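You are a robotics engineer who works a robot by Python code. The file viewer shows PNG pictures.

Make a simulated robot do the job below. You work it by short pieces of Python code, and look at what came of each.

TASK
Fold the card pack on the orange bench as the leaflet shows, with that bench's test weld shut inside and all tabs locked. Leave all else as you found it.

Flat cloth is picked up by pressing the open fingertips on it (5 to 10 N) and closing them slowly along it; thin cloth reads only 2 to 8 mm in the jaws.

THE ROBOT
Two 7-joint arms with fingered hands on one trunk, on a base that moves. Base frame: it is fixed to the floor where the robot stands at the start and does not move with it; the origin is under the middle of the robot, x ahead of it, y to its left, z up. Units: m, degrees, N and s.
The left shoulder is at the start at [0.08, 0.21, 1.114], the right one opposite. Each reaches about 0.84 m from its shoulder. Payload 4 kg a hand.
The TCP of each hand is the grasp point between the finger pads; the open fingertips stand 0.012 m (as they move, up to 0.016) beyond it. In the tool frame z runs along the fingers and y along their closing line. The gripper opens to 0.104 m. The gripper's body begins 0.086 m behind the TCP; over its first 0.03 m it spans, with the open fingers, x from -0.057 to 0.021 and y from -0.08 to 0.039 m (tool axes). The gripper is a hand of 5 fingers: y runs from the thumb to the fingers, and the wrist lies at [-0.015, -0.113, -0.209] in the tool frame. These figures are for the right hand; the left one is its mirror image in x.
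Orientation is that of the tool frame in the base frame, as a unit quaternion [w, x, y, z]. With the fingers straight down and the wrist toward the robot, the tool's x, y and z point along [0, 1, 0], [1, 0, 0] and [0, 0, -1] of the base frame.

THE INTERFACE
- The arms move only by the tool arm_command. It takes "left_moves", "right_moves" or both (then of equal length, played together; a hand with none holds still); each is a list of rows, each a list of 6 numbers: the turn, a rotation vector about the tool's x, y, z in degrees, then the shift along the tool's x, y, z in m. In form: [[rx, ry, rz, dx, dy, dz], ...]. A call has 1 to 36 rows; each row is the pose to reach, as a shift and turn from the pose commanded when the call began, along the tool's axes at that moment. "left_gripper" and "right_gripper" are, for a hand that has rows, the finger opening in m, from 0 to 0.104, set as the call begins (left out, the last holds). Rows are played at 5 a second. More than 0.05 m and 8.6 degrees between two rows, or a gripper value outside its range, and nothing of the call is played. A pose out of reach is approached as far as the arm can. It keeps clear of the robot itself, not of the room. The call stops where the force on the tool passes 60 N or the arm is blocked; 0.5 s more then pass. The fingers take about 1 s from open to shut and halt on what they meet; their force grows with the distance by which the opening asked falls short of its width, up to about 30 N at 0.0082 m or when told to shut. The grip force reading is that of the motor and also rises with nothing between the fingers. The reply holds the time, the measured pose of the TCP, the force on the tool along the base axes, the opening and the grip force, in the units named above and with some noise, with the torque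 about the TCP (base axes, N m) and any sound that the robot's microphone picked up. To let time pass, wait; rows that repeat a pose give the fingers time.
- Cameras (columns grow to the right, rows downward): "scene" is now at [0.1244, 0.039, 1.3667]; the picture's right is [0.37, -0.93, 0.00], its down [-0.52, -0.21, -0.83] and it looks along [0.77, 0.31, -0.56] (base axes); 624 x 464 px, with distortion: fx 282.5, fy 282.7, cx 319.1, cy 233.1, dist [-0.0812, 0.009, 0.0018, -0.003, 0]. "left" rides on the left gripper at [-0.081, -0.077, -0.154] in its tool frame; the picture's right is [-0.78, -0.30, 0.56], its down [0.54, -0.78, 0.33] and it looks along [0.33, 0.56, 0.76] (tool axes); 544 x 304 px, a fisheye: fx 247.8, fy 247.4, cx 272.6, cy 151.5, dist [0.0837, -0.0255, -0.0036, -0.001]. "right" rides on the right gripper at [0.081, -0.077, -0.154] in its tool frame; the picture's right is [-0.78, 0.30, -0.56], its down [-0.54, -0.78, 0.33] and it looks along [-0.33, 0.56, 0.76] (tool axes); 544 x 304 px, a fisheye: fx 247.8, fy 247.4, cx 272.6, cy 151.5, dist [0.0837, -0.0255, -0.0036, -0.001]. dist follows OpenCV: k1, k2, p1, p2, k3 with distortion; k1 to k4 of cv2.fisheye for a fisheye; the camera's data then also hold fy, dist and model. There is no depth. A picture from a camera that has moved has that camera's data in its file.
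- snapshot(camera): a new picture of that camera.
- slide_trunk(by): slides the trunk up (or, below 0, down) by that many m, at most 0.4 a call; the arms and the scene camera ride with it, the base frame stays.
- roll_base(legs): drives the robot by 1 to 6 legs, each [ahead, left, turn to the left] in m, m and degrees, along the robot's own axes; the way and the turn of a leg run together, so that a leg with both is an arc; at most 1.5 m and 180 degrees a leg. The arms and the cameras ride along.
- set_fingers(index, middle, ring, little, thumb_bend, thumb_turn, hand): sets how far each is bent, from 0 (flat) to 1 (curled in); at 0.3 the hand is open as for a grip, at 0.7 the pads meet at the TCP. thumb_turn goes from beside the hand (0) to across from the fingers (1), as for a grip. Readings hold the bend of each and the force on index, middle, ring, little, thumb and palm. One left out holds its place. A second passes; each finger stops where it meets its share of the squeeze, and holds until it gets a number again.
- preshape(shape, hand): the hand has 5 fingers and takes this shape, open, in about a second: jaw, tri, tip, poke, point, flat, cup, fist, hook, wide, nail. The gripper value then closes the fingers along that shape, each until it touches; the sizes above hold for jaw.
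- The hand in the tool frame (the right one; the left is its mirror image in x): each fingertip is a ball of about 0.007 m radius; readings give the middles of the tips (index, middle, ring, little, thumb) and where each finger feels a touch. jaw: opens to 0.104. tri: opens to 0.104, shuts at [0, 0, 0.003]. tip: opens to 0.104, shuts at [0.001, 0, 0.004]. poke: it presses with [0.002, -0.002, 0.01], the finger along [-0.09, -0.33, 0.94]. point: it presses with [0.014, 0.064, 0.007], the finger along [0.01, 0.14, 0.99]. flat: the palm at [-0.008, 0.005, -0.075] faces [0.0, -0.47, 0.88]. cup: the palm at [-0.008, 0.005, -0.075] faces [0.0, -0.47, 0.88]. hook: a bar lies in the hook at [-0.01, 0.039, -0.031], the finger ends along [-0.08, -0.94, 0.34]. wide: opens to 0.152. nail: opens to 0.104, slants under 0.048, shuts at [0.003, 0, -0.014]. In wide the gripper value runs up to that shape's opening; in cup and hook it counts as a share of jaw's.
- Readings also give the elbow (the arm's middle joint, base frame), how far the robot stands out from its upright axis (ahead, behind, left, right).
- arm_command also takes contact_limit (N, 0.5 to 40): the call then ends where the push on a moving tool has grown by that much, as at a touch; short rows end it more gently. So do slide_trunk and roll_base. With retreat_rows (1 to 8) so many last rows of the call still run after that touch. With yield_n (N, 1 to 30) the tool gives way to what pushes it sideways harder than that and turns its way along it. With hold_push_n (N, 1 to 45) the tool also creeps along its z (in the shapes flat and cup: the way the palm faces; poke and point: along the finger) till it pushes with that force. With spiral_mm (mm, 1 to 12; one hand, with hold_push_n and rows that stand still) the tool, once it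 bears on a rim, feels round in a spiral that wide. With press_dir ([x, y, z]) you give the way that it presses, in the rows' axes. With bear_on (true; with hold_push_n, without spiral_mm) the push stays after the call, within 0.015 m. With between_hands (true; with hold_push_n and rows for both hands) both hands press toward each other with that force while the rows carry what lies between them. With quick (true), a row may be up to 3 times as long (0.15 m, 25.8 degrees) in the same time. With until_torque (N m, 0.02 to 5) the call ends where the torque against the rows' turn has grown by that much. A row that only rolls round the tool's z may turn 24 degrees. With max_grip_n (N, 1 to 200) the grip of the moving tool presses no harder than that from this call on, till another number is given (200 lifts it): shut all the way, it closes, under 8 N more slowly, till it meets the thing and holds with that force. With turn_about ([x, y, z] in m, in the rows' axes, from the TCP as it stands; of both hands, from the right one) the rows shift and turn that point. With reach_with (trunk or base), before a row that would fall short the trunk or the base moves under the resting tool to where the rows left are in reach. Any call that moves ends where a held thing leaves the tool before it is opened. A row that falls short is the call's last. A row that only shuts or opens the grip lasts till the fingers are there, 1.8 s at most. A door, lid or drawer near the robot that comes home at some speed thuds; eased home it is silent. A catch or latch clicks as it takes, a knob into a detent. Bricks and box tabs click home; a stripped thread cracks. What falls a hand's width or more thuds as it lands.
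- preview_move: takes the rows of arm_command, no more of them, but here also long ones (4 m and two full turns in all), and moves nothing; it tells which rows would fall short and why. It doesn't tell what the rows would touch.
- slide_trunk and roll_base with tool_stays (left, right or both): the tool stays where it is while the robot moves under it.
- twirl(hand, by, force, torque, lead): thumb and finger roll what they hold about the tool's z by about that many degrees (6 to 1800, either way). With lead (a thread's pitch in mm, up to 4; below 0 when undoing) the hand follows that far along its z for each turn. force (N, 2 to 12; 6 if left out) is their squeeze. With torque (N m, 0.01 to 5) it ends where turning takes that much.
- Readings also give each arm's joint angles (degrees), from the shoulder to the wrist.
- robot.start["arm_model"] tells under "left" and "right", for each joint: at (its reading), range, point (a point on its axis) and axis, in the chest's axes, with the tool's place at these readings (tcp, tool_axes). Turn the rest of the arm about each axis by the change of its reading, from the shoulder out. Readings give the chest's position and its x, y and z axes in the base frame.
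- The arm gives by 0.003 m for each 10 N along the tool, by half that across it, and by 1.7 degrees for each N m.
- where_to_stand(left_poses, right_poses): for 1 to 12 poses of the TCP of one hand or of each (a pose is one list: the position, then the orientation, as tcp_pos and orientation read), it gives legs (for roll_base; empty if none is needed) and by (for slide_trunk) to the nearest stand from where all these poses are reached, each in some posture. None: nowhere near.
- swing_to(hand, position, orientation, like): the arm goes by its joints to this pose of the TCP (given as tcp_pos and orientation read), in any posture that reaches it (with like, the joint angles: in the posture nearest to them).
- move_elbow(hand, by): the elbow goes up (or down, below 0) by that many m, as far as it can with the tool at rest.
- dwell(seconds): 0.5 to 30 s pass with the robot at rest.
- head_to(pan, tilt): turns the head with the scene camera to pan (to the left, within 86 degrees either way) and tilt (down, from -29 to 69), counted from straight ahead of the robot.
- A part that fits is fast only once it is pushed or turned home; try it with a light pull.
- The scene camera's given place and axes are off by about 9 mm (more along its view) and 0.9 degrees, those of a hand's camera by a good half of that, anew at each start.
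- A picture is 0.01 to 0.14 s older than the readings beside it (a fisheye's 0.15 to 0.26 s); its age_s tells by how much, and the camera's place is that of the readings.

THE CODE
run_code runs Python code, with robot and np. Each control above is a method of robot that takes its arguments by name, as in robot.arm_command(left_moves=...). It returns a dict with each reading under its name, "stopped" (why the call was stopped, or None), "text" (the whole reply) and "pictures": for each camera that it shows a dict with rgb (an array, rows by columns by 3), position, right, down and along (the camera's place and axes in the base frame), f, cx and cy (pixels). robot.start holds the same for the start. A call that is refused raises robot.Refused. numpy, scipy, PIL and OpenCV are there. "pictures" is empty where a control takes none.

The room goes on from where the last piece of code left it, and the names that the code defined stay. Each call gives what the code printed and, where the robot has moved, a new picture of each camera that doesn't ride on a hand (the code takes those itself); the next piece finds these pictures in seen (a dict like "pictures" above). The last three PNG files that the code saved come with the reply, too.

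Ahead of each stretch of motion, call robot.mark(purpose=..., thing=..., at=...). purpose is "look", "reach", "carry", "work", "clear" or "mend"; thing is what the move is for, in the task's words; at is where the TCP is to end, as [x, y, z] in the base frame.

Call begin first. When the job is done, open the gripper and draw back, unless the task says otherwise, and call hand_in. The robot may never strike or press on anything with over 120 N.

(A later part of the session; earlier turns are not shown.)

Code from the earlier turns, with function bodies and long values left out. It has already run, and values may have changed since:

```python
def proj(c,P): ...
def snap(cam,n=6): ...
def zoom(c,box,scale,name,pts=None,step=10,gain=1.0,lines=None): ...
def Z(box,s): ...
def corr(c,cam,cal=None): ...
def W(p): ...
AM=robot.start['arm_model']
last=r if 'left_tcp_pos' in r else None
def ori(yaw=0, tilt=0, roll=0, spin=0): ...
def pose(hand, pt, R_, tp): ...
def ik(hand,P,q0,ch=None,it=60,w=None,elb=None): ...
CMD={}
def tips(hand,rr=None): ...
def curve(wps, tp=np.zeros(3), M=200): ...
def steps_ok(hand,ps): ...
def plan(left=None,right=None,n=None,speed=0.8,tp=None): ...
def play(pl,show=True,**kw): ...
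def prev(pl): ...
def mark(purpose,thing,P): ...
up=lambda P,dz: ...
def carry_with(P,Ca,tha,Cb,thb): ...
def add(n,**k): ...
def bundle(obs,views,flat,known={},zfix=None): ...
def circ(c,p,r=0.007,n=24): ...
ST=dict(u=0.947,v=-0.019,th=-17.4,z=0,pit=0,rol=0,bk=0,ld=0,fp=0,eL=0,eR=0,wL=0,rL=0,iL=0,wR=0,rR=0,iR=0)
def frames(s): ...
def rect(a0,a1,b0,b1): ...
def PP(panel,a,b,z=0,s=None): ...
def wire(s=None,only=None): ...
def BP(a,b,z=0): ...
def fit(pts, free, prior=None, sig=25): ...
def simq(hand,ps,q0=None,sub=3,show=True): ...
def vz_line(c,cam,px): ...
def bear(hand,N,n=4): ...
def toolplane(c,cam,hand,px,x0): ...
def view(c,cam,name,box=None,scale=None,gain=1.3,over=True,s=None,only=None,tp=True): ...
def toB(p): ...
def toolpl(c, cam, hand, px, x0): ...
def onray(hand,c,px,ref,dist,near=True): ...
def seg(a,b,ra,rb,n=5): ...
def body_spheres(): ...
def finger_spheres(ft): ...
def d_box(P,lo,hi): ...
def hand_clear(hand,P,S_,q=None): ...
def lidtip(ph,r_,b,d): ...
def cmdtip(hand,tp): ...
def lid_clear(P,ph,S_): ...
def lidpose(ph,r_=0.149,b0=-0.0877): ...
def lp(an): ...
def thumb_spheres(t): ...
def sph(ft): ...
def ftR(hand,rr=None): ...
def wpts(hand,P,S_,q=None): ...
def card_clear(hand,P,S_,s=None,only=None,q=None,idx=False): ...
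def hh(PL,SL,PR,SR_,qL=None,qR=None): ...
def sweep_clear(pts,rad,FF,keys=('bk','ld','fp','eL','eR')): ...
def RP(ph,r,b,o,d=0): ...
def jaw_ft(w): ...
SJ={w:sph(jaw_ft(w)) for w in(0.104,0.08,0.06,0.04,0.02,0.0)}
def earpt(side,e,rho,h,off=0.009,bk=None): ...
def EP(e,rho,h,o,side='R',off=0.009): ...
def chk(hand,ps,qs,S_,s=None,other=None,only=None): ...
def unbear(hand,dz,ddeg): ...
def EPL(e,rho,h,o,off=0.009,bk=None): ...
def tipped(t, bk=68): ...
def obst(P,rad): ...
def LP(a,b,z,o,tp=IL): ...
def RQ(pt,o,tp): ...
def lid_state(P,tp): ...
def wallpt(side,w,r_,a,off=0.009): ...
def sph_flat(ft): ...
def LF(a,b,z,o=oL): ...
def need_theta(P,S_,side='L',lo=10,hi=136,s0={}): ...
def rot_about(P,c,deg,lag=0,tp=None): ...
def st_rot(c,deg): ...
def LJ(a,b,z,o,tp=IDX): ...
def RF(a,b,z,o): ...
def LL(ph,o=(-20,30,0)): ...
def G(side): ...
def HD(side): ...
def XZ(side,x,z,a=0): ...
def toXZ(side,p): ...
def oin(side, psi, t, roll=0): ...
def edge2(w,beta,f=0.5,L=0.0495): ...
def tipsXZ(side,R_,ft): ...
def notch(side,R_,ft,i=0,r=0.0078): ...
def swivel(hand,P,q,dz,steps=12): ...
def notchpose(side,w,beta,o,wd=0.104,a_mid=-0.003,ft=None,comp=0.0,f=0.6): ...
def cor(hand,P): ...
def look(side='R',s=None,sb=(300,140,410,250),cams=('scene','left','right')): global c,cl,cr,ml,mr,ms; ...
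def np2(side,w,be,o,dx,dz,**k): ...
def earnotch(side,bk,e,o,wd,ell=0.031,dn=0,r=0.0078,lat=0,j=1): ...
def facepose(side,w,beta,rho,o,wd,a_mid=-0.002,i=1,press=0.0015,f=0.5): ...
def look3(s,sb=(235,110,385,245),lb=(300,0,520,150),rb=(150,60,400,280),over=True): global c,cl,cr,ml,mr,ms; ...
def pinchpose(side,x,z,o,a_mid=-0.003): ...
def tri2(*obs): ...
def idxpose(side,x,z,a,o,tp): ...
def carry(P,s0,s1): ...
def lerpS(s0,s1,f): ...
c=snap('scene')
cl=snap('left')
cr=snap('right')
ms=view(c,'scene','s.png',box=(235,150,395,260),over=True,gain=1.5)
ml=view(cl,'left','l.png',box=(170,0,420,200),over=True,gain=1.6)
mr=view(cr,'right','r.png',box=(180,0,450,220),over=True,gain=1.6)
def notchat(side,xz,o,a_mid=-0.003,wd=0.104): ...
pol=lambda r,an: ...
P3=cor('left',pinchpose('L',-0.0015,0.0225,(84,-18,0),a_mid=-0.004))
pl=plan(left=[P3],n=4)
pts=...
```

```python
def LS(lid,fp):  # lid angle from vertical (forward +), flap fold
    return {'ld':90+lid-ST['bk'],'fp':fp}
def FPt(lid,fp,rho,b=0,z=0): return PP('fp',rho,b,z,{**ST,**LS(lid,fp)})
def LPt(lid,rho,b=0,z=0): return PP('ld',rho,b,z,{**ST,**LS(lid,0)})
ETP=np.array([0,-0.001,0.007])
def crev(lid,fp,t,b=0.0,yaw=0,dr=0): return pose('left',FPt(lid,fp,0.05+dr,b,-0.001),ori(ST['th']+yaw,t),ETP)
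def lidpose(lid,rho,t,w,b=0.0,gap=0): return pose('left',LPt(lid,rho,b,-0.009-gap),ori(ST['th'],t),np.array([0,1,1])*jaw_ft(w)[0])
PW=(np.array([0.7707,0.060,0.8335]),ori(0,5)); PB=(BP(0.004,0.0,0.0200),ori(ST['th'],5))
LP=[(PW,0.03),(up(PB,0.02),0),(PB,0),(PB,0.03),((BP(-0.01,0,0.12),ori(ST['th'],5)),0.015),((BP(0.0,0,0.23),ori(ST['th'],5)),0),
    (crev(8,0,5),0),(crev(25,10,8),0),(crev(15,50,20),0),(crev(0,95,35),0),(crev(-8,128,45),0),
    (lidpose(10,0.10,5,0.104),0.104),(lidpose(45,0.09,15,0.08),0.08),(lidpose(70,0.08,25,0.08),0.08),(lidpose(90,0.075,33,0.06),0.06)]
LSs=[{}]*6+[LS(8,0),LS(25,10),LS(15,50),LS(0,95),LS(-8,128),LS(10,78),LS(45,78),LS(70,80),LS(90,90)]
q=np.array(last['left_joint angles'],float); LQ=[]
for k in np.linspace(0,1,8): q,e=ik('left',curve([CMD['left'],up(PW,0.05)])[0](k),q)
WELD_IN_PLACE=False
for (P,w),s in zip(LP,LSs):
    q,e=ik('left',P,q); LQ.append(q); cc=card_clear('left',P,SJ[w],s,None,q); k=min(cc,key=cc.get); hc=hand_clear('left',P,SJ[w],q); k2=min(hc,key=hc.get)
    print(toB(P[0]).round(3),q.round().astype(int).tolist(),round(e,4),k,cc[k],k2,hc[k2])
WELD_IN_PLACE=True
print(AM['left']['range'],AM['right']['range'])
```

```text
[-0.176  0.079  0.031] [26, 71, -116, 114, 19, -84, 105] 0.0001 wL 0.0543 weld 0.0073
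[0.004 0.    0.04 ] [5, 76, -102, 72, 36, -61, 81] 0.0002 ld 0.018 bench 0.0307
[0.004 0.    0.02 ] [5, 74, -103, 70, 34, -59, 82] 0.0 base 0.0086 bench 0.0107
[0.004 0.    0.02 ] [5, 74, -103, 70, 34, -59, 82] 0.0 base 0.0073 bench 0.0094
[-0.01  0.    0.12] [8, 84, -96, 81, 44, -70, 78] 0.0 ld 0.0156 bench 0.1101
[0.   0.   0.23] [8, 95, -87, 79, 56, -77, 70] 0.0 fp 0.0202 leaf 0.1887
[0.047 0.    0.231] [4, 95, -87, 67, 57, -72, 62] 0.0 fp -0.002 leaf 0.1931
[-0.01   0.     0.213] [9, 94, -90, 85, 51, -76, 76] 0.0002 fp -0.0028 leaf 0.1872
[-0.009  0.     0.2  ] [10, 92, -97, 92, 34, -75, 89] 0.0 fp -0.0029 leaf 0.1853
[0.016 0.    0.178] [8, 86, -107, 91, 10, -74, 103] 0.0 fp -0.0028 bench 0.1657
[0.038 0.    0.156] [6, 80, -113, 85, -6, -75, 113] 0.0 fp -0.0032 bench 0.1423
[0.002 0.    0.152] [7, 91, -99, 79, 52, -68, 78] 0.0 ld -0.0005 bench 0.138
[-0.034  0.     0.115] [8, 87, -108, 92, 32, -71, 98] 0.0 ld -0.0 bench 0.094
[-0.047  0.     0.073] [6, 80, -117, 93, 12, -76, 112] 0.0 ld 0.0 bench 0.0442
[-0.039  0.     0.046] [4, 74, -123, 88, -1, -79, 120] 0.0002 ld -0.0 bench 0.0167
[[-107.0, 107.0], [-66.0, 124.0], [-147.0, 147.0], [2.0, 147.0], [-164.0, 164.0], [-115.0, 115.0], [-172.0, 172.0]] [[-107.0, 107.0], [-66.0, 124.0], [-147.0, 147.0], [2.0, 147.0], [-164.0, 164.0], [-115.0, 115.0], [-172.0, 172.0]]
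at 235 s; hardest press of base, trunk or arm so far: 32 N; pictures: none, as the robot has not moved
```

```python
def rimpose(psi,t,roll,w,a,x=0.001,dz=0): return pose('right',XZ('R',x,0.0545+0.007+dz,a),oin('R',psi,t,roll),jaw_ft(w)[0])
SW=[LS(l,f) for l,f in [(8,0),(25,10),(15,50),(0,95),(30,70),(45,70),(60,70),(70,75),(78,80),(84,85),(90,90)]]
res=[]; qR0=np.array(last['right_joint angles'],float)
LW=[wpts('left',P,SJ[w],q) for (P,w),q in zip(LP,LQ)][1:]
for psi in (0,15,30,45,60):
  for t in (-10,0,10,20,30):
    for roll in (5,12,20,28):
      for w in (0,0.04,0.08):
        for a in (-0.04,0.0):
            P=rimpose(psi,t,roll,w,a); S_=SJ[w]
            pts,rad=wpts('right',P,S_); m=np.linalg.norm(pts-XZ('R',0.001,0.0615,a),axis=1)>0.004
            S2=[s for s,k in zip(S_,m) if k]
            c1=min(card_clear('right',P,S2,None,['wR','rR','iR','bk','base']).values())
            if c1<0: continue
            c2=min(min(card_clear('right',P,S2,s,['ld','fp']).values()) for s in SW)
            if c2<0.003: continue
            q=qR0
            for k in (0.33,0.66,1): q,e=ik('right',curve([CMD['right'],P])[0](k),q)
            hc=hand_clear('right',P,S_,q); b_,rb=wpts('right',P,S_,q)
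            h=min((np.linalg.norm(a_[:,None]-b_[None],axis=2)-ra[:,None]-rb[None]).min() for a_,ra in LW)
            res.append((min(hc['slab']/0.015,hc['helm']/0.03,h/0.02,c2/0.004,2),psi,t,roll,w,a,c1,c2,hc['slab'],hc['helm'],round(h,3),round(e,4),q.round().astype(int).tolist()))
res.sort(key=lambda r:-r[0])
for r in res[:30]: print([round(x,4) if not isinstance(x,list) else x for x in r])
```

```text
[2, 30, 20, 28, 0.04, -0.04, 0.0047, 0.0091, 0.0398, 0.072, np.float64(0.045), np.float64(0.0), [80, 41, -93, 96, 77, -39, -9]]
[2, 30, 20, 28, 0.08, -0.04, 0.0047, 0.0111, 0.0364, 0.0857, np.float64(0.052), np.float64(0.0), [86, 39, -97, 98, 77, -40, -12]]
[2, 30, 30, 20, 0.08, -0.04, 0.0057, 0.0107, 0.0377, 0.099, np.float64(0.044), np.float64(0.0001), [99, 32, -108, 101, 71, -30, -24]]
[2, 30, 30, 28, 0.04, -0.04, 0.0047, 0.0103, 0.0371, 0.0929, np.float64(0.043), np.float64(0.0), [91, 31, -99, 97, 78, -34, -23]]
[2, 30, 30, 28, 0.04, 0.0, 0.0047, 0.0105, 0.034, 0.0626, np.float64(0.045), np.float64(0.0), [77, 34, -88, 89, 82, -32, -23]]
[1.925, 30, 20, 28, 0, -0.04, 0.0014, 0.0077, 0.0422, 0.0605, np.float64(0.039), np.float64(0.0), [74, 43, -90, 93, 77, -38, -7]]
[np.float64(1.8946), 30, 10, 20, 0.08, -0.04, 0.0057, 0.0084, 0.0447, 0.0763, np.float64(0.038), np.float64(0.0), [75, 51, -95, 100, 69, -45, 3]]
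[1.89, 30, 10, 28, 0.08, -0.04, 0.0046, 0.01, 0.0392, 0.0567, np.float64(0.047), np.float64(0.0), [76, 49, -92, 96, 80, -47, -4]]
[np.float64(1.8846), 30, 20, 20, 0.08, -0.04, 0.0057, 0.0096, 0.0424, 0.0968, np.float64(0.038), np.float64(0.0), [86, 42, -100, 102, 66, -37, -6]]
[1.8667, 30, 30, 28, 0.08, -0.04, 0.0047, 0.0122, 0.028, 0.0928, np.float64(0.053), np.float64(0.0001), [100, 29, -105, 98, 80, -35, -27]]
[1.8667, 30, 30, 28, 0.08, 0.0, 0.0047, 0.0119, 0.028, 0.0752, np.float64(0.047), np.float64(0.0), [84, 31, -92, 91, 82, -33, -26]]
[np.float64(1.8666), 30, 20, 20, 0.08, 0.0, 0.0057, 0.0098, 0.0391, 0.0646, np.float64(0.037), np.float64(0.0), [75, 44, -92, 94, 70, -36, -7]]
[1.8467, 45, 20, 12, 0.08, -0.04, 0.0042, 0.0082, 0.0283, 0.0554, np.float64(0.044), np.float64(0.0), [78, 45, -92, 95, 83, -45, -32]]
[np.float64(1.8212), 30, 30, 20, 0.08, 0.0, 0.0057, 0.0105, 0.0368, 0.0854, np.float64(0.036), np.float64(0.0), [84, 33, -96, 94, 74, -29, -23]]
[np.float64(1.7779), 30, 30, 12, 0.08, -0.04, 0.0068, 0.0092, 0.0454, 0.1065, np.float64(0.036), np.float64(0.0001), [98, 34, -110, 104, 60, -26, -18]]
[1.75, 45, 20, 5, 0.08, -0.04, 0.0054, 0.007, 0.0272, 0.0724, np.float64(0.037), np.float64(0.0), [80, 47, -95, 98, 76, -41, -30]]
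[1.75, 45, 30, 12, 0.04, -0.04, 0.0043, 0.007, 0.0396, 0.0615, np.float64(0.043), np.float64(0.0), [81, 37, -90, 93, 88, -41, -45]]
[1.6533, 30, 20, 28, 0.08, 0.0, 0.0047, 0.0112, 0.0333, 0.0496, np.float64(0.056), np.float64(0.0), [75, 42, -89, 90, 81, -39, -13]]
[np.float64(1.6343), 30, 30, 20, 0.04, -0.04, 0.0057, 0.0087, 0.0426, 0.1006, np.float64(0.033), np.float64(0.0), [91, 33, -102, 100, 69, -30, -18]]
[1.61, 30, 10, 20, 0.08, 0.0, 0.0057, 0.0087, 0.0414, 0.0483, np.float64(0.034), np.float64(0.0), [67, 54, -89, 91, 74, -44, 0]]
[1.61, 45, 30, 20, 0.04, -0.04, 0.0031, 0.0083, 0.0388, 0.0483, np.float64(0.052), np.float64(0.0), [79, 36, -87, 89, 94, -45, -44]]
[1.5833, 30, 10, 28, 0.04, -0.04, 0.0046, 0.0078, 0.0424, 0.0475, np.float64(0.04), np.float64(0.0), [71, 50, -89, 92, 80, -47, -3]]
[1.58, 45, 10, 12, 0.08, -0.04, 0.0042, 0.0065, 0.0287, 0.0474, np.float64(0.04), np.float64(0.0), [70, 55, -90, 94, 81, -51, -20]]
[1.58, 45, 30, 28, 0.08, -0.04, 0.0022, 0.0123, 0.0237, 0.0521, np.float64(0.061), np.float64(0.0), [83, 34, -87, 86, 98, -51, -44]]
[1.5733, 45, 30, 20, 0.08, -0.04, 0.0031, 0.011, 0.0236, 0.0608, np.float64(0.058), np.float64(0.0), [85, 34, -90, 90, 94, -47, -47]]
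[1.56, 45, 30, 12, 0.08, -0.04, 0.0043, 0.0098, 0.0234, 0.0709, np.float64(0.051), np.float64(0.0), [87, 35, -93, 93, 90, -43, -49]]
[1.54, 45, 30, 5, 0.08, -0.04, 0.0054, 0.0087, 0.0231, 0.0814, np.float64(0.045), np.float64(0.0), [89, 36, -97, 96, 86, -39, -51]]
[np.float64(1.5344), 30, 20, 20, 0.04, 0.0, 0.0057, 0.0077, 0.0412, 0.0568, np.float64(0.031), np.float64(0.0), [70, 46, -90, 92, 70, -36, -5]]
[np.float64(1.5215), 30, 30, 20, 0.04, 0.0, 0.0057, 0.009, 0.0392, 0.0741, np.float64(0.03), np.float64(0.0), [78, 36, -92, 92, 72, -28, -18]]
[np.float64(1.4894), 30, 30, 5, 0.08, -0.04, 0.0079, 0.0079, 0.0474, 0.1132, np.float64(0.03), np.float64(0.0001), [98, 34, -112, 106, 48, -25, -13]]
at 235 s; hardest press of base, trunk or arm so far: 32 N; pictures: none, as the robot has not moved
```

```python
def weldwire(p0=np.array([0.7707,0.060,0.8135]),R_=np.eye(3)):
    L_=[[(-0.028,-0.06,0.003),(0.028,-0.06,0.003),(0.028,0.06,0.003),(-0.028,0.06,0.003),(-0.028,-0.06,0.003)],[(0,-0.06,0.003),(0,-0.06,0.0265),(0,0.06,0.0265),(0,0.06,0.003)]]
    out=[]
    for l in L_:
        q=np.array(l); q=np.concatenate([np.linspace(q[i],q[i+1],6) for i in range(len(q)-1)]); out.append(p0+q@R_.T)
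    return out
def vw(pic,cam,name,box,ws,gain=1.2):
    cc=corr(pic,cam); sc=min(1100/(box[2]-box[0]),900/(box[3]-box[1])); zoom(cc,box,sc,name,gain=gain,lines=[proj(cc,W(w)) for w in ws],step=10 if sc>4.5 else 20); return Z(box[:2],sc)
vw(cl,'left','l.png',(370,0,544,190),weldwire()); vw(c,'scene','s.png',(250,245,335,305),weldwire())
PRh=rimpose(30,18,22,0.06,-0.02,dz=0.008)
R0,L0=CMD['right'],CMD['left']
Rw=[(R0[0]+[-0.002,-0.003,0.026],R0[1]),(XZ('R',0.010,0.073,-0.026),oin('R',74,-12,4)),(XZ('R',0.018,0.074,-0.045),oin('R',50,4,14)),PRh]
Lw=[(L0[0]+[-0.012,0,0.03],L0[1]),(L0[0]+[-0.05,0.003,0.058],oin('L',72,-14,0)),(np.array([0.795,0.062,0.885]),ori(-22,0)),up(PW,0.025),PW]
pl=plan(left=Lw,right=Rw,speed=0.85); print(len(pl['left']))
qL=simq('left',pl['left'],show=False); qR_=simq('right',pl['right'],show=False)
for i in range(len(qL)):
    a=card_clear('left',pl['left'][i],SJ[0.03],None,None,qL[i]); b=card_clear('right',pl['right'][i],SJ[0.06],None,None,qR_[i]); ha=hand_clear('left',pl['left'][i],SJ[0.03],qL[i]); hb=hand_clear('right',pl['right'][i],SJ[0.06],qR_[i])
    m=lambda d:(min(d,key=d.get),min(d.values()))
    print(i,m(a),m(ha),'|',m(b),m(hb),hb['helm'],'hh',hh(pl['left'][i],SJ[0.03],pl['right'][i],SJ[0.06],qL[i],qR_[i]),qL[i].round().astype(int).tolist(),qR_[i].round().astype(int).tolist())
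```

```text
15
0 ('iL', 0.0028) ('bench', 0.0296) | ('ld', 0.0104) ('bench', 0.0236) 0.0775 hh 0.0587 [14, 81, -98, 54, 103, -66, -53] [28, 74, -87, 60, 90, -74, -56]
1 ('iL', 0.005) ('bench', 0.0557) | ('ld', 0.011) ('bench', 0.0395) 0.0765 hh 0.0701 [20, 84, -99, 65, 102, -63, -42] [31, 75, -86, 63, 91, -74, -52]
2 ('rL', 0.0115) ('bench', 0.0658) | ('iR', 0.0102) ('bench', 0.0498) 0.0728 hh 0.0832 [26, 85, -100, 75, 99, -59, -30] [34, 74, -85, 66, 91, -74, -46]
3 ('rL', 0.0126) ('bench', 0.0672) | ('iR', 0.0069) ('slab', 0.0545) 0.0681 hh 0.093 [29, 87, -102, 83, 95, -53, -17] [36, 74, -84, 68, 91, -73, -41]
4 ('rL', 0.0155) ('weld', 0.0677) | ('rR', 0.0047) ('slab', 0.0532) 0.061 hh 0.1034 [31, 88, -104, 90, 89, -49, -4] [40, 72, -84, 71, 91, -70, -37]
5 ('rL', 0.0185) ('weld', 0.0583) | ('rR', 0.0039) ('helm', 0.0522) 0.0522 hh 0.1142 [33, 90, -107, 95, 81, -45, 12] [43, 70, -83, 74, 91, -68, -33]
6 ('wL', 0.0247) ('weld', 0.0493) | ('rR', 0.0048) ('helm', 0.0397) 0.0397 hh 0.1256 [34, 91, -108, 101, 71, -44, 28] [47, 68, -83, 77, 91, -65, -30]
7 ('wL', 0.0313) ('weld', 0.0422) | ('rR', 0.0052) ('helm', 0.0307) 0.0307 hh 0.1371 [35, 90, -109, 105, 61, -46, 43] [51, 66, -83, 80, 90, -63, -26]
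8 ('wL', 0.0392) ('weld', 0.0371) | ('rR', 0.0064) ('helm', 0.0283) 0.0283 hh 0.1478 [35, 88, -109, 109, 52, -51, 57] [54, 63, -83, 82, 89, -60, -23]
9 ('wL', 0.0482) ('weld', 0.034) | ('rR', 0.0078) ('helm', 0.0257) 0.0257 hh 0.1585 [35, 86, -109, 113, 44, -57, 68] [58, 61, -84, 85, 87, -57, -19]
10 ('wL', 0.0579) ('weld', 0.0325) | ('rR', 0.0081) ('helm', 0.032) 0.032 hh 0.1692 [34, 83, -109, 116, 37, -65, 79] [62, 58, -85, 89, 84, -52, -15]
11 ('wL', 0.0639) ('weld', 0.0271) | ('rR', 0.0077) ('helm', 0.0455) 0.0455 hh 0.1596 [32, 80, -110, 118, 31, -73, 89] [66, 54, -87, 92, 81, -48, -12]
12 ('wL', 0.0652) ('weld', 0.0192) | ('rR', 0.0076) ('bench', 0.0482) 0.0533 hh 0.1442 [28, 76, -111, 118, 25, -82, 97] [70, 51, -89, 94, 76, -44, -8]
13 ('wL', 0.061) ('weld', 0.0104) | ('wR', 0.0082) ('bench', 0.0435) 0.0628 hh 0.1317 [26, 72, -113, 117, 22, -86, 103] [73, 48, -91, 96, 73, -41, -5]
14 ('wL', 0.0543) ('weld', 0.0038) | ('rR', 0.007) ('bench', 0.0409) 0.0686 hh 0.1306 [26, 70, -116, 114, 19, -84, 104] [75, 46, -92, 97, 70, -40, -3]
at 235 s; hardest press of base, trunk or arm so far: 32 N; pictures: l.png, s.png
```

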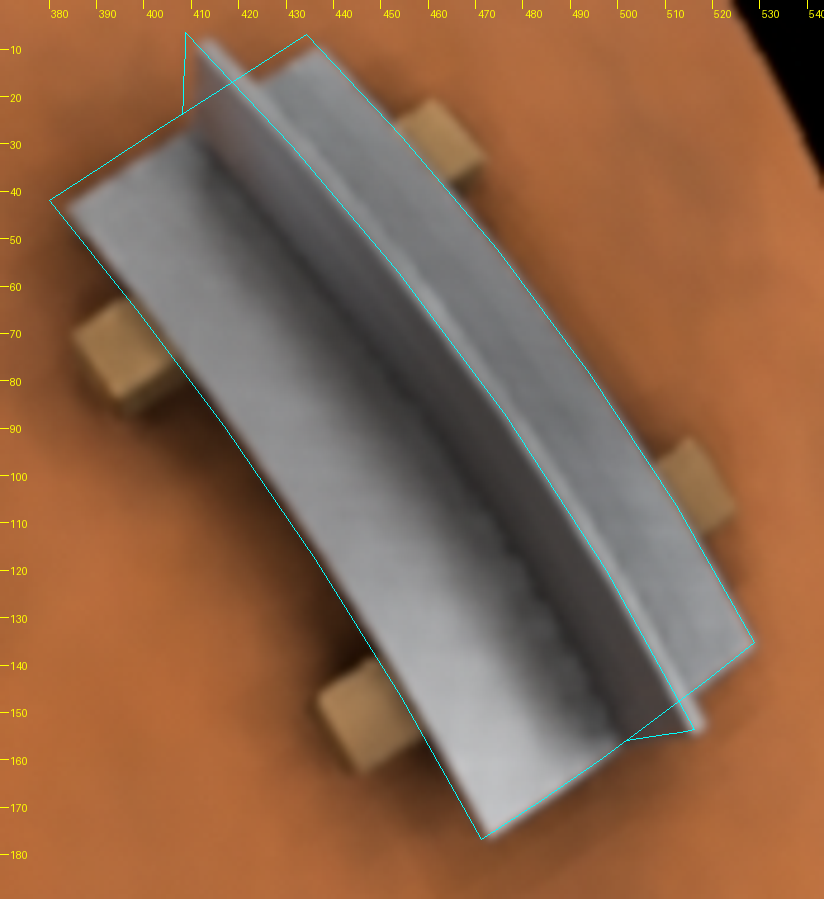

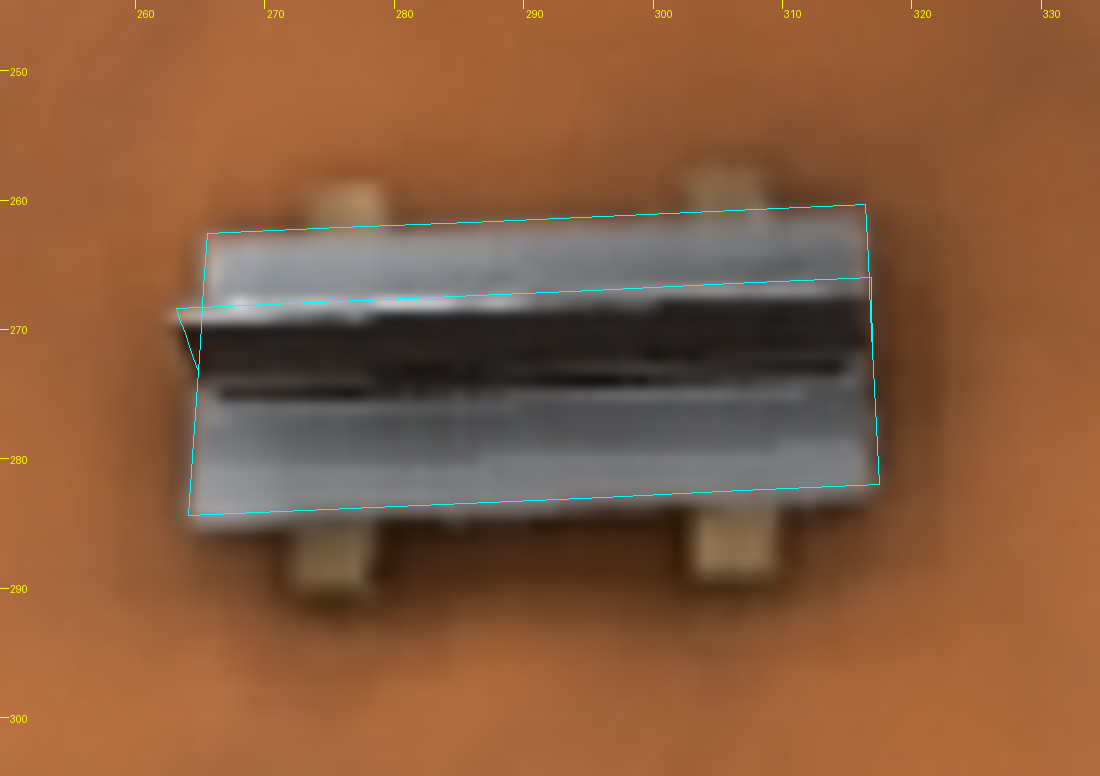

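```python
PW=cor('left',(np.array([0.7697,0.059,0.8348]),ori(0,5)))
PRh=cor('right',rimpose(30,17,21,0.06,-0.025,dz=0.010))
Rw=[(R0[0]+[-0.006,-0.003,0.026],R0[1]),(XZ('R',0.008,0.074,-0.040),oin('R',72,-15,2)),(XZ('R',0.012,0.075,-0.055),oin('R',46,0,9)),PRh]
Lw=[(L0[0]+[-0.010,0,0.032],L0[1]),(L0[0]+[-0.05,0.003,0.060],oin('L',72,-14,0)),(np.array([0.795,0.062,0.882]),ori(-22,0)),up(PW,0.028),PW]
pl=plan(left=Lw,right=Rw,speed=0.85)
pl={'left':[up(L0,0.005)]+pl['left'],'right':[up(R0,0.002)]+pl['right']}
print(len(pl['left']),steps_ok('left',pl['left']),steps_ok('right',pl['right']))
def both(pl,wl,wr,s=None):
    qL=simq('left',pl['left'],show=False); qR_=simq('right',pl['right'],show=False); m=lambda d:(min(d,key=d.get),min(d.values()))
    for i in range(len(qL)):
        si=s[i] if isinstance(s,list) else s; SL_=SJ[wl[i] if isinstance(wl,list) else wl]
        a=card_clear('left',pl['left'][i],SL_,si,None,qL[i]); b=card_clear('right',pl['right'][i],SJ[wr],si,None,qR_[i]); ha=hand_clear('left',pl['left'][i],SL_,qL[i]); hb=hand_clear('right',pl['right'][i],SJ[wr],qR_[i])
        print(i,m(a),m(ha),'|',m(b),m(hb),hb['helm'],'hh',hh(pl['left'][i],SL_,pl['right'][i],SJ[wr],qL[i],qR_[i]),qL[i].round().astype(int).tolist(),qR_[i].round().astype(int).tolist())
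both(pl,0.03,0.06)
prev(pl)
```

```text
16 True True
0 ('iL', 0.002) ('bench', 0.0111) | ('base', 0.0018) ('bench', 0.0039) 0.0739 hh 0.0569 [12, 79, -98, 49, 103, -65, -56] [27, 72, -87, 58, 89, -72, -57]
1 ('iL', 0.0026) ('bench', 0.0307) | ('ld', 0.0134) ('bench', 0.0232) 0.078 hh 0.059 [14, 81, -98, 53, 103, -66, -53] [29, 74, -87, 61, 90, -74, -56]
2 ('iL', 0.006) ('bench', 0.0575) | ('iR', 0.0154) ('bench', 0.039) 0.0817 hh 0.068 [20, 84, -98, 65, 102, -64, -42] [32, 75, -86, 66, 90, -74, -49]
3 ('rL', 0.013) ('bench', 0.0676) | ('iR', 0.0103) ('bench', 0.049) 0.0827 hh 0.0795 [26, 86, -100, 76, 100, -59, -30] [35, 75, -86, 70, 89, -73, -42]
4 ('rL', 0.0136) ('bench', 0.0684) | ('iR', 0.0074) ('bench', 0.0543) 0.0836 hh 0.0866 [29, 87, -102, 83, 95, -53, -17] [37, 75, -86, 74, 88, -72, -35]
5 ('rL', 0.016) ('weld', 0.0678) | ('rR', 0.0054) ('bench', 0.0563) 0.0835 hh 0.0952 [31, 89, -104, 90, 89, -49, -3] [40, 74, -86, 77, 87, -70, -29]
6 ('rL', 0.0186) ('weld', 0.0578) | ('rR', 0.0046) ('bench', 0.0583) 0.0788 hh 0.1048 [33, 90, -107, 96, 81, -45, 12] [44, 72, -86, 80, 86, -67, -24]
7 ('wL', 0.0243) ('weld', 0.0484) | ('rR', 0.0051) ('slab', 0.0596) 0.071 hh 0.1152 [34, 91, -109, 101, 71, -44, 28] [47, 70, -86, 83, 84, -64, -20]
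8 ('wL', 0.0306) ('weld', 0.0408) | ('rR', 0.0056) ('slab', 0.0606) 0.0662 hh 0.1253 [35, 90, -109, 105, 61, -46, 44] [51, 68, -87, 86, 82, -61, -15]
9 ('wL', 0.0384) ('weld', 0.0351) | ('rR', 0.0059) ('slab', 0.0618) 0.065 hh 0.1363 [35, 88, -109, 109, 51, -51, 57] [54, 66, -87, 89, 80, -59, -10]
10 ('wL', 0.0472) ('weld', 0.0314) | ('rR', 0.0071) ('helm', 0.0619) 0.0619 hh 0.1486 [35, 85, -109, 113, 43, -57, 69] [57, 64, -87, 91, 78, -55, -6]
11 ('wL', 0.0565) ('weld', 0.0293) | ('rR', 0.0079) ('helm', 0.0591) 0.0591 hh 0.1472 [34, 82, -109, 116, 36, -65, 79] [61, 61, -88, 94, 76, -52, -4]
12 ('wL', 0.0634) ('weld', 0.0254) | ('rR', 0.0073) ('bench', 0.0564) 0.0623 hh 0.1398 [31, 79, -110, 118, 30, -74, 89] [65, 57, -89, 95, 73, -48, -3]
13 ('wL', 0.0661) ('weld', 0.0201) | ('rR', 0.0071) ('bench', 0.0509) 0.0669 hh 0.1307 [28, 75, -111, 118, 25, -83, 97] [69, 53, -91, 97, 71, -44, -1]
14 ('wL', 0.062) ('weld', 0.0115) | ('rR', 0.0082) ('bench', 0.0462) 0.0695 hh 0.1241 [26, 72, -112, 117, 22, -86, 102] [73, 49, -92, 98, 70, -41, -1]
15 ('wL', 0.0545) ('weld', 0.0048) | ('rR', 0.0085) ('bench', 0.0436) 0.0727 hh 0.1263 [26, 70, -116, 114, 19, -84, 104] [75, 48, -93, 98, 69, -40, -1]
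every row is in reach
left fingertips at the last pose, as now bent (base frame): [[0.717, 0.318, 0.833], [0.714, 0.335, 0.835], [0.709, 0.35, 0.837], [0.702, 0.364, 0.849], [0.695, 0.316, 0.832]]
right fingertips at the last pose, as now bent (base frame): [[0.88, 0.172, 0.869], [0.891, 0.16, 0.865], [0.903, 0.149, 0.862], [0.911, 0.131, 0.866], [0.868, 0.155, 0.863]]
at 235 s; hardest press of base, trunk or arm so far: 32 N; pictures: scene
```

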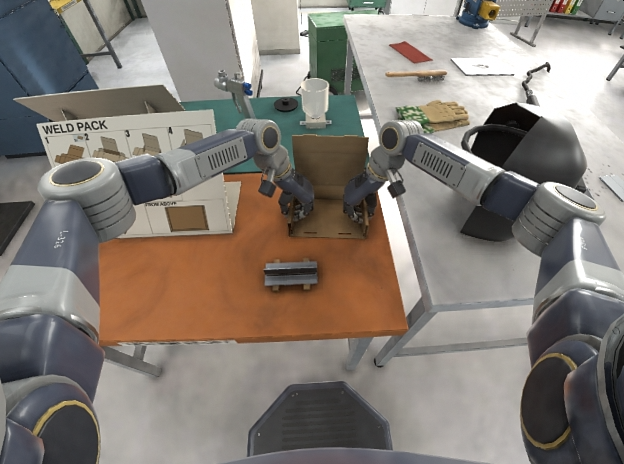

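```python
mark('reach','test weld',PW)
rr=play(pl,left_gripper=0.03,right_gripper=0.06,max_grip_n=200)
c=snap('scene'); cl=snap('left'); cr=snap('right')
ms=view(c,'scene','s.png',box=(240,110,420,310),over=True); ml=vw(cl,'left','l.png',(130,60,430,304),weldwire()); mr=view(cr,'right','r.png',box=(100,0,450,280),over=True,gain=1.5)
print(tips('left').round(4))
```

```text
t 239.9 stopped: None
  > left joints allow a turn about the tool's z of: [360.0, -80.0]
  > right joints allow a turn about the tool's z of: [160.0, -170.0]
  > hardest press of base, trunk or arm so far: 32 N
  > stops so far: 1
left [0.7703 0.0616 0.8369] err [-0.4  2.3  2.4] 0.1deg F [ 0.  -0.5 -0.1] ff [0.1, 0.1, 0.0, 0.0, 0.1, 0.0] q [26, 69, -115, 115, 18, -85, 103] elb [0.68 0.36 1.09]
right [ 0.8723 -0.1517  0.8658] err [-0.5 -2.3  1.2] 0.6deg F [ 0.   0.4 -0.7] ff [0.0, 0.1, 0.0, 0.0, 0.0, 0.0] q [76, 48, -93, 99, 68, -40, 0] elb [ 0.48 -0.42  0.99]
[[0.7922 0.0553 0.8349]
 [0.7915 0.0726 0.8355]
 [0.7941 0.0883 0.8376]
 [0.794  0.1031 0.8512]
 [0.7488 0.0621 0.8318]]
at 240 s; hardest press of base, trunk or arm so far: 32 N; pictures: scene, s.png, l.png, r.png
```

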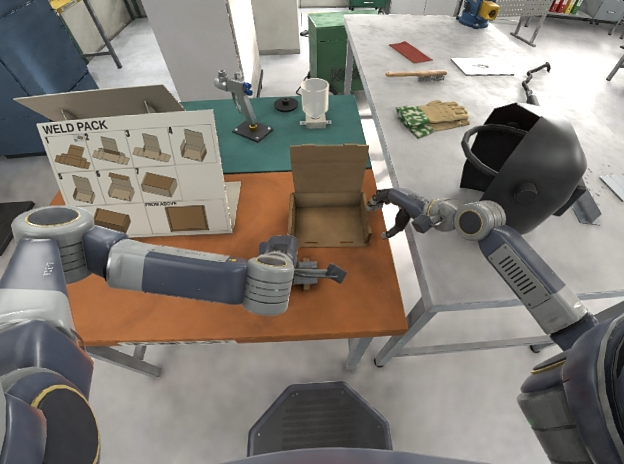

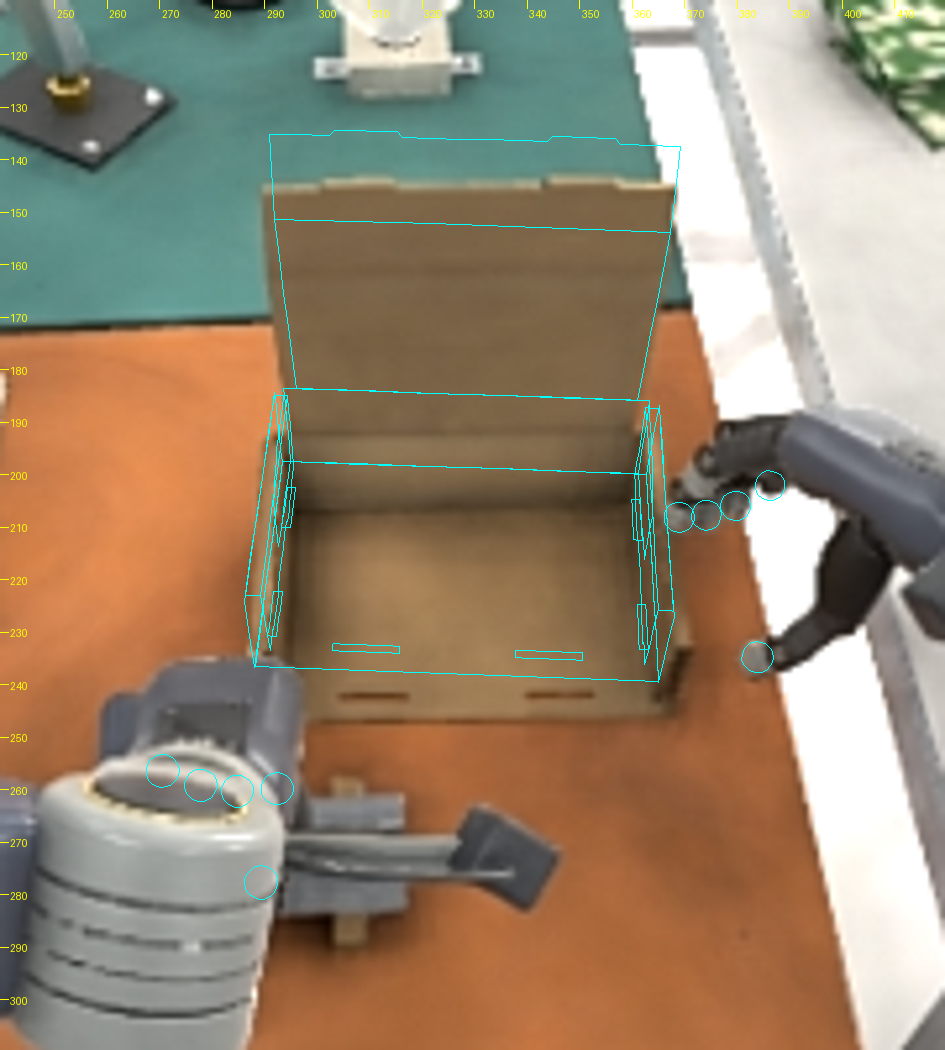

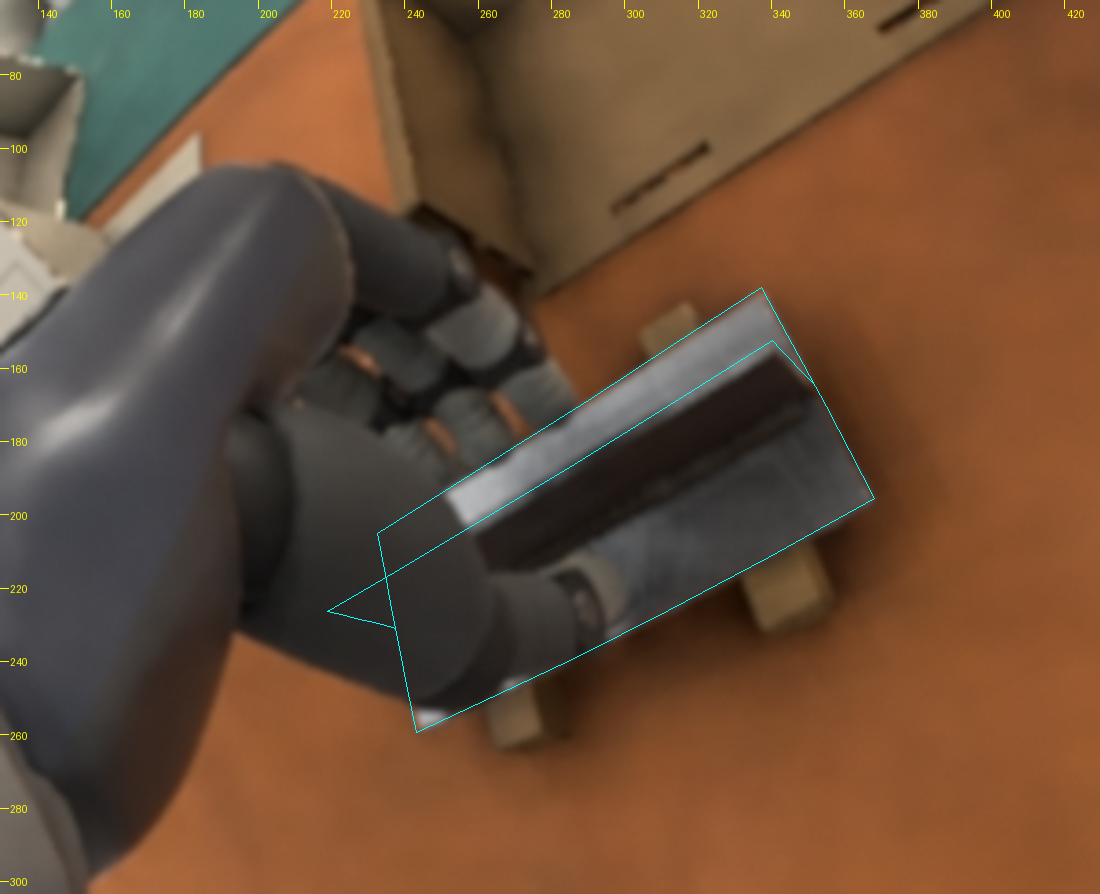

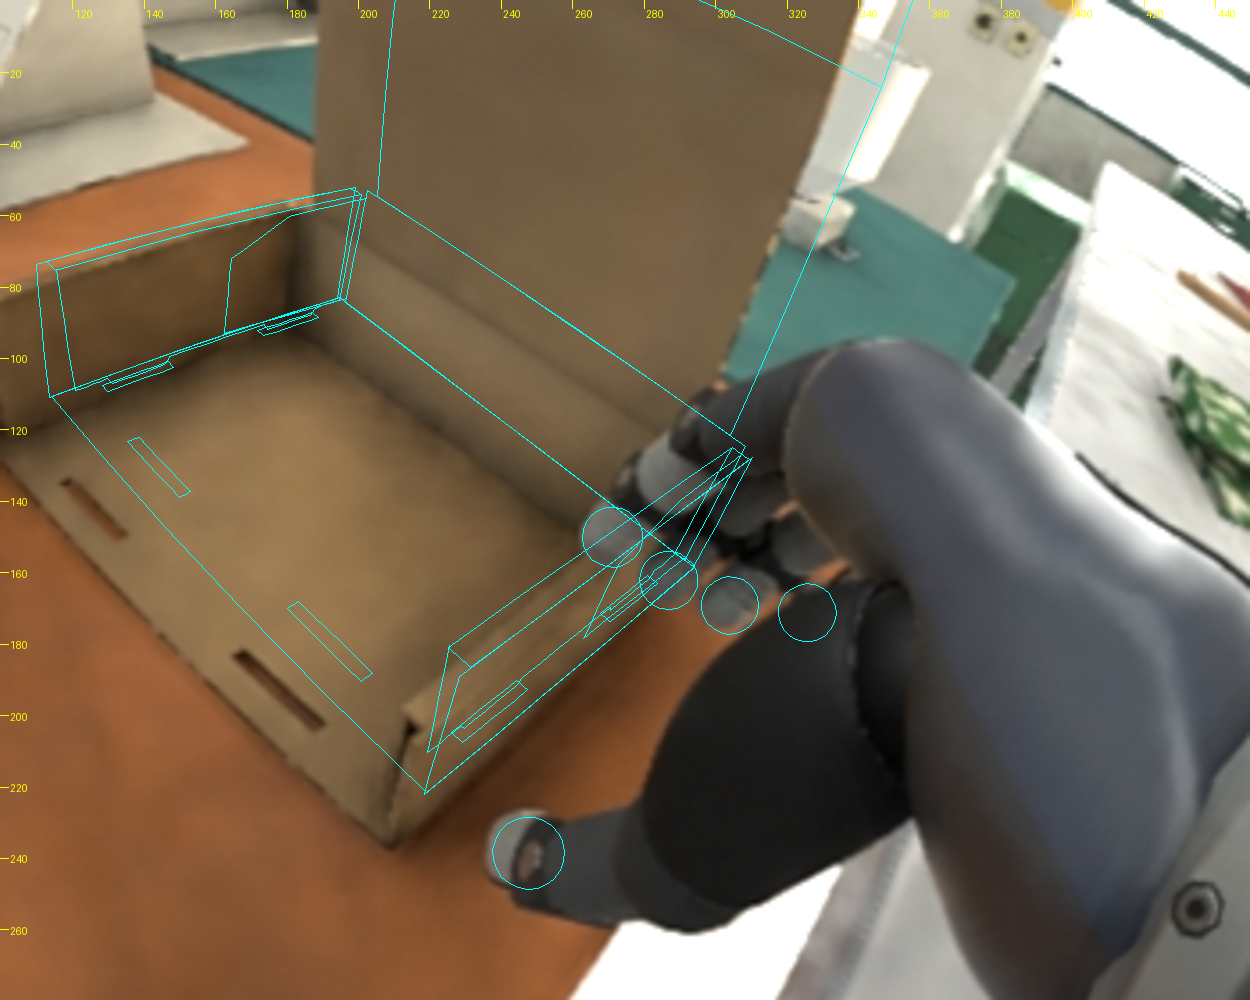

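```python
pts=[(cl,'left',ml(612,212),'base',-0.0545,0.0615),(cl,'left',ml(709,146),'base',-0.0545,0.0285),(cl,'left',ml(878,30),'base',-0.0545,-0.0285),
 (cr,'right',mr(238,654),'base',-0.0545,-0.0285),(cr,'right',mr(322,728),'base',-0.0545,-0.0615),(cr,'right',mr(64,481),'base',-0.0545,0.0615),(cr,'right',mr(124,538),'base',-0.0545,0.0285),
 (c,'scene',ms(340,696),'base',-0.0545,0.0615),(c,'scene',ms(409,696),'base',-0.0545,0.0285),(c,'scene',ms(526,694),'base',-0.0545,-0.0285),(c,'scene',ms(594,694),'base',-0.0545,-0.0615)]
fit(pts,['u','v','th'],sig=1000)
fit([(c,'scene',ms(263,187),'fp',0.05,0.085),(c,'scene',ms(676,186),'fp',0.05,-0.085)],['ld'])
ms=view(c,'scene','s.png',box=(275,130,395,260),over=True); ml=view(cl,'left','l.png',box=(200,0,450,170),over=True); mr=view(cr,'right','r.png',box=(80,0,380,260),over=True,gain=1.5)
print(toXZ('R',tips('right')[0]))
```

```text
{'u': 0.9127, 'v': -0.0346, 'th': -1.6} res [-0.7 -0.5 -0.9 -0.3  0.3 -0.6  0.5  0.2 -0.   0.4 -0.1  0.2 -1.   0.5 -0.1  0.3 -0.2  0.1 -0.   0.  -0.  -0.2]
{'ld': 11.0} res [-1.   0.3  0.9 -0.5]
[ 0.0005  0.0722 -0.0057]
at 240 s; hardest press of base, trunk or arm so far: 32 N; pictures: s.png, l.png, r.png
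```

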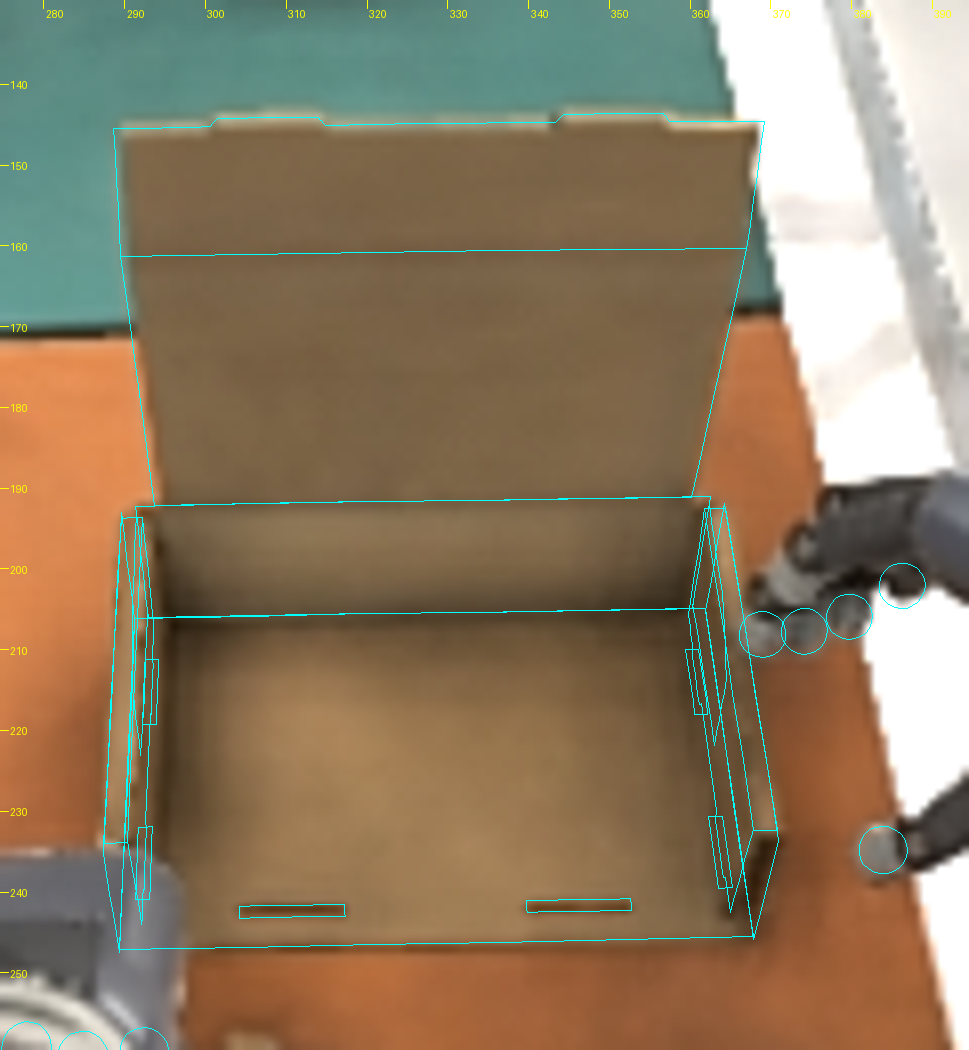

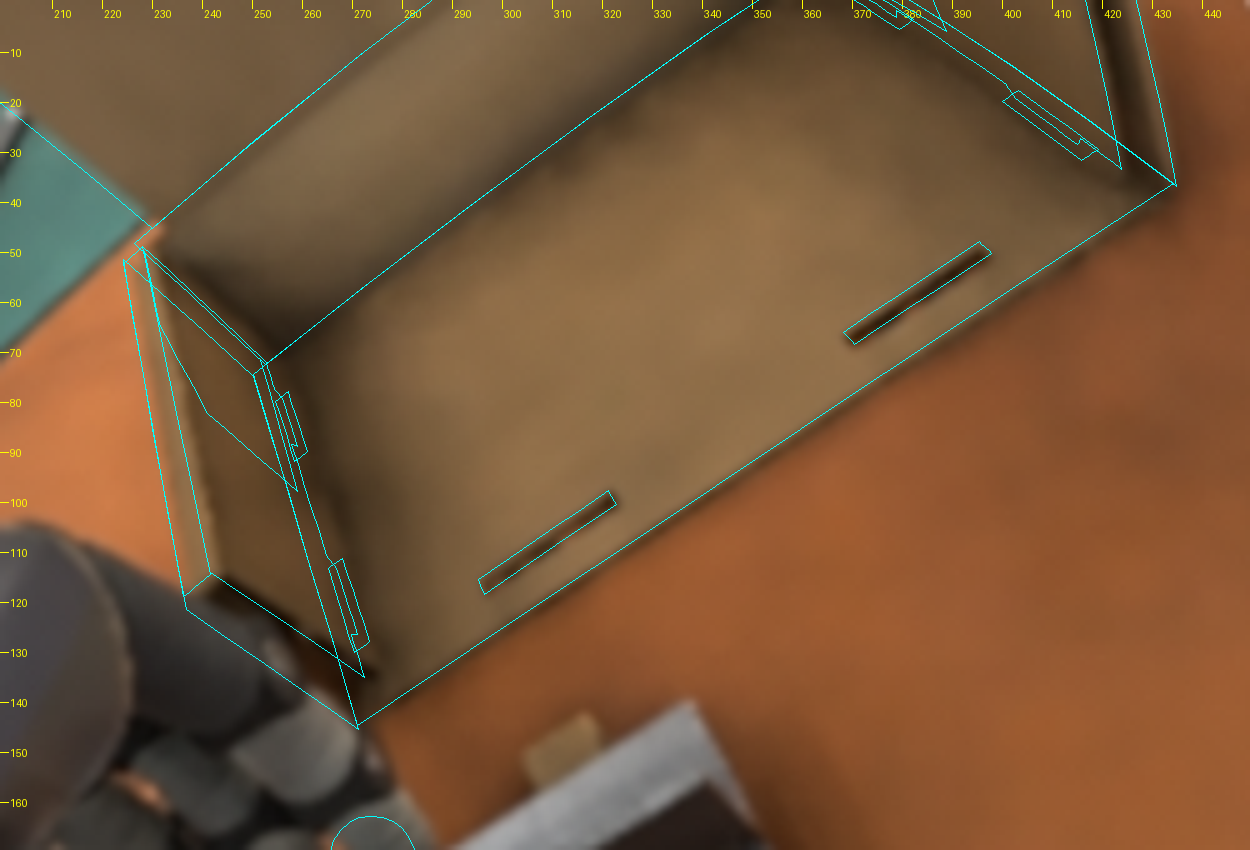

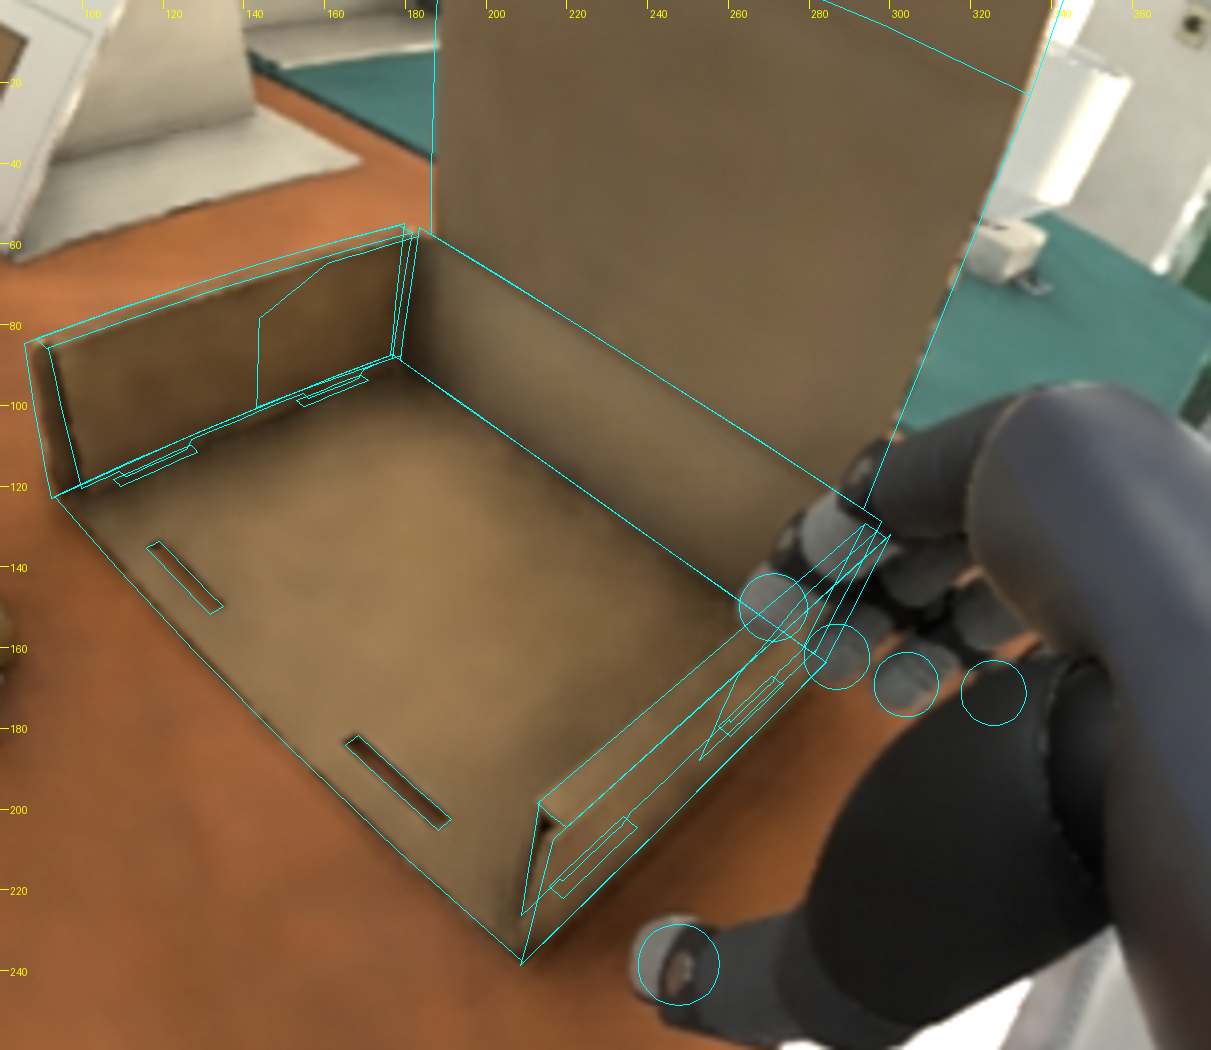

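```python
rr=play({'left':[CMD['left']]},left_gripper=0.0,max_grip_n=25)
print(tips('left').round(4),last['left_grip_width'],last['left_grasp_force'])
cl=snap('left',3); ml=vw(cl,'left','l.png',(130,60,430,304),weldwire())
```

```text
t 241.4 stopped: None
  > left_mean force: [0.17, -0.03, 0.36]
  > left_touch: [[-0.0068, 0.0, 0.0046], [0.0114, 0.0, 0.0035], [0.0285, 0.0004, -0.0005], -, [0.0007, -0.004, 0.0027]]
  > right_mean force: [-0.2, 0.01, 0.03]
  > left joints allow a turn about the tool's z of: [360.0, -80.0]
  > hardest press of base, trunk or arm so far: 32 N
  > stops so far: 1
left [0.7702 0.0617 0.8366] err [-0.5  2.4  2.1] 0.1deg F [ 0.2 -0.2  0.3] ff [10.3, 2.7, 2.0, 0.0, 15.1, 0.0] q [26, 69, -115, 115, 18, -85, 103] elb [0.69 0.37 1.09]
right [ 0.8723 -0.1517  0.8658] err [-0.5 -2.3  1.2] 0.6deg F [-0.2 -0.2  0.8] ff [0.1, 0.1, 0.0, 0.0, 0.0, 0.0] q [76, 48, -93, 99, 68, -40, 0] elb [ 0.48 -0.42  0.99]
[[0.7746 0.0545 0.8326]
 [0.7756 0.0729 0.8346]
 [0.7751 0.0902 0.8368]
 [0.773  0.1041 0.8483]
 [0.7617 0.0616 0.8347]] 0.0 25.1
at 241 s; hardest press of base, trunk or arm so far: 32 N; pictures: scene, l.png
```

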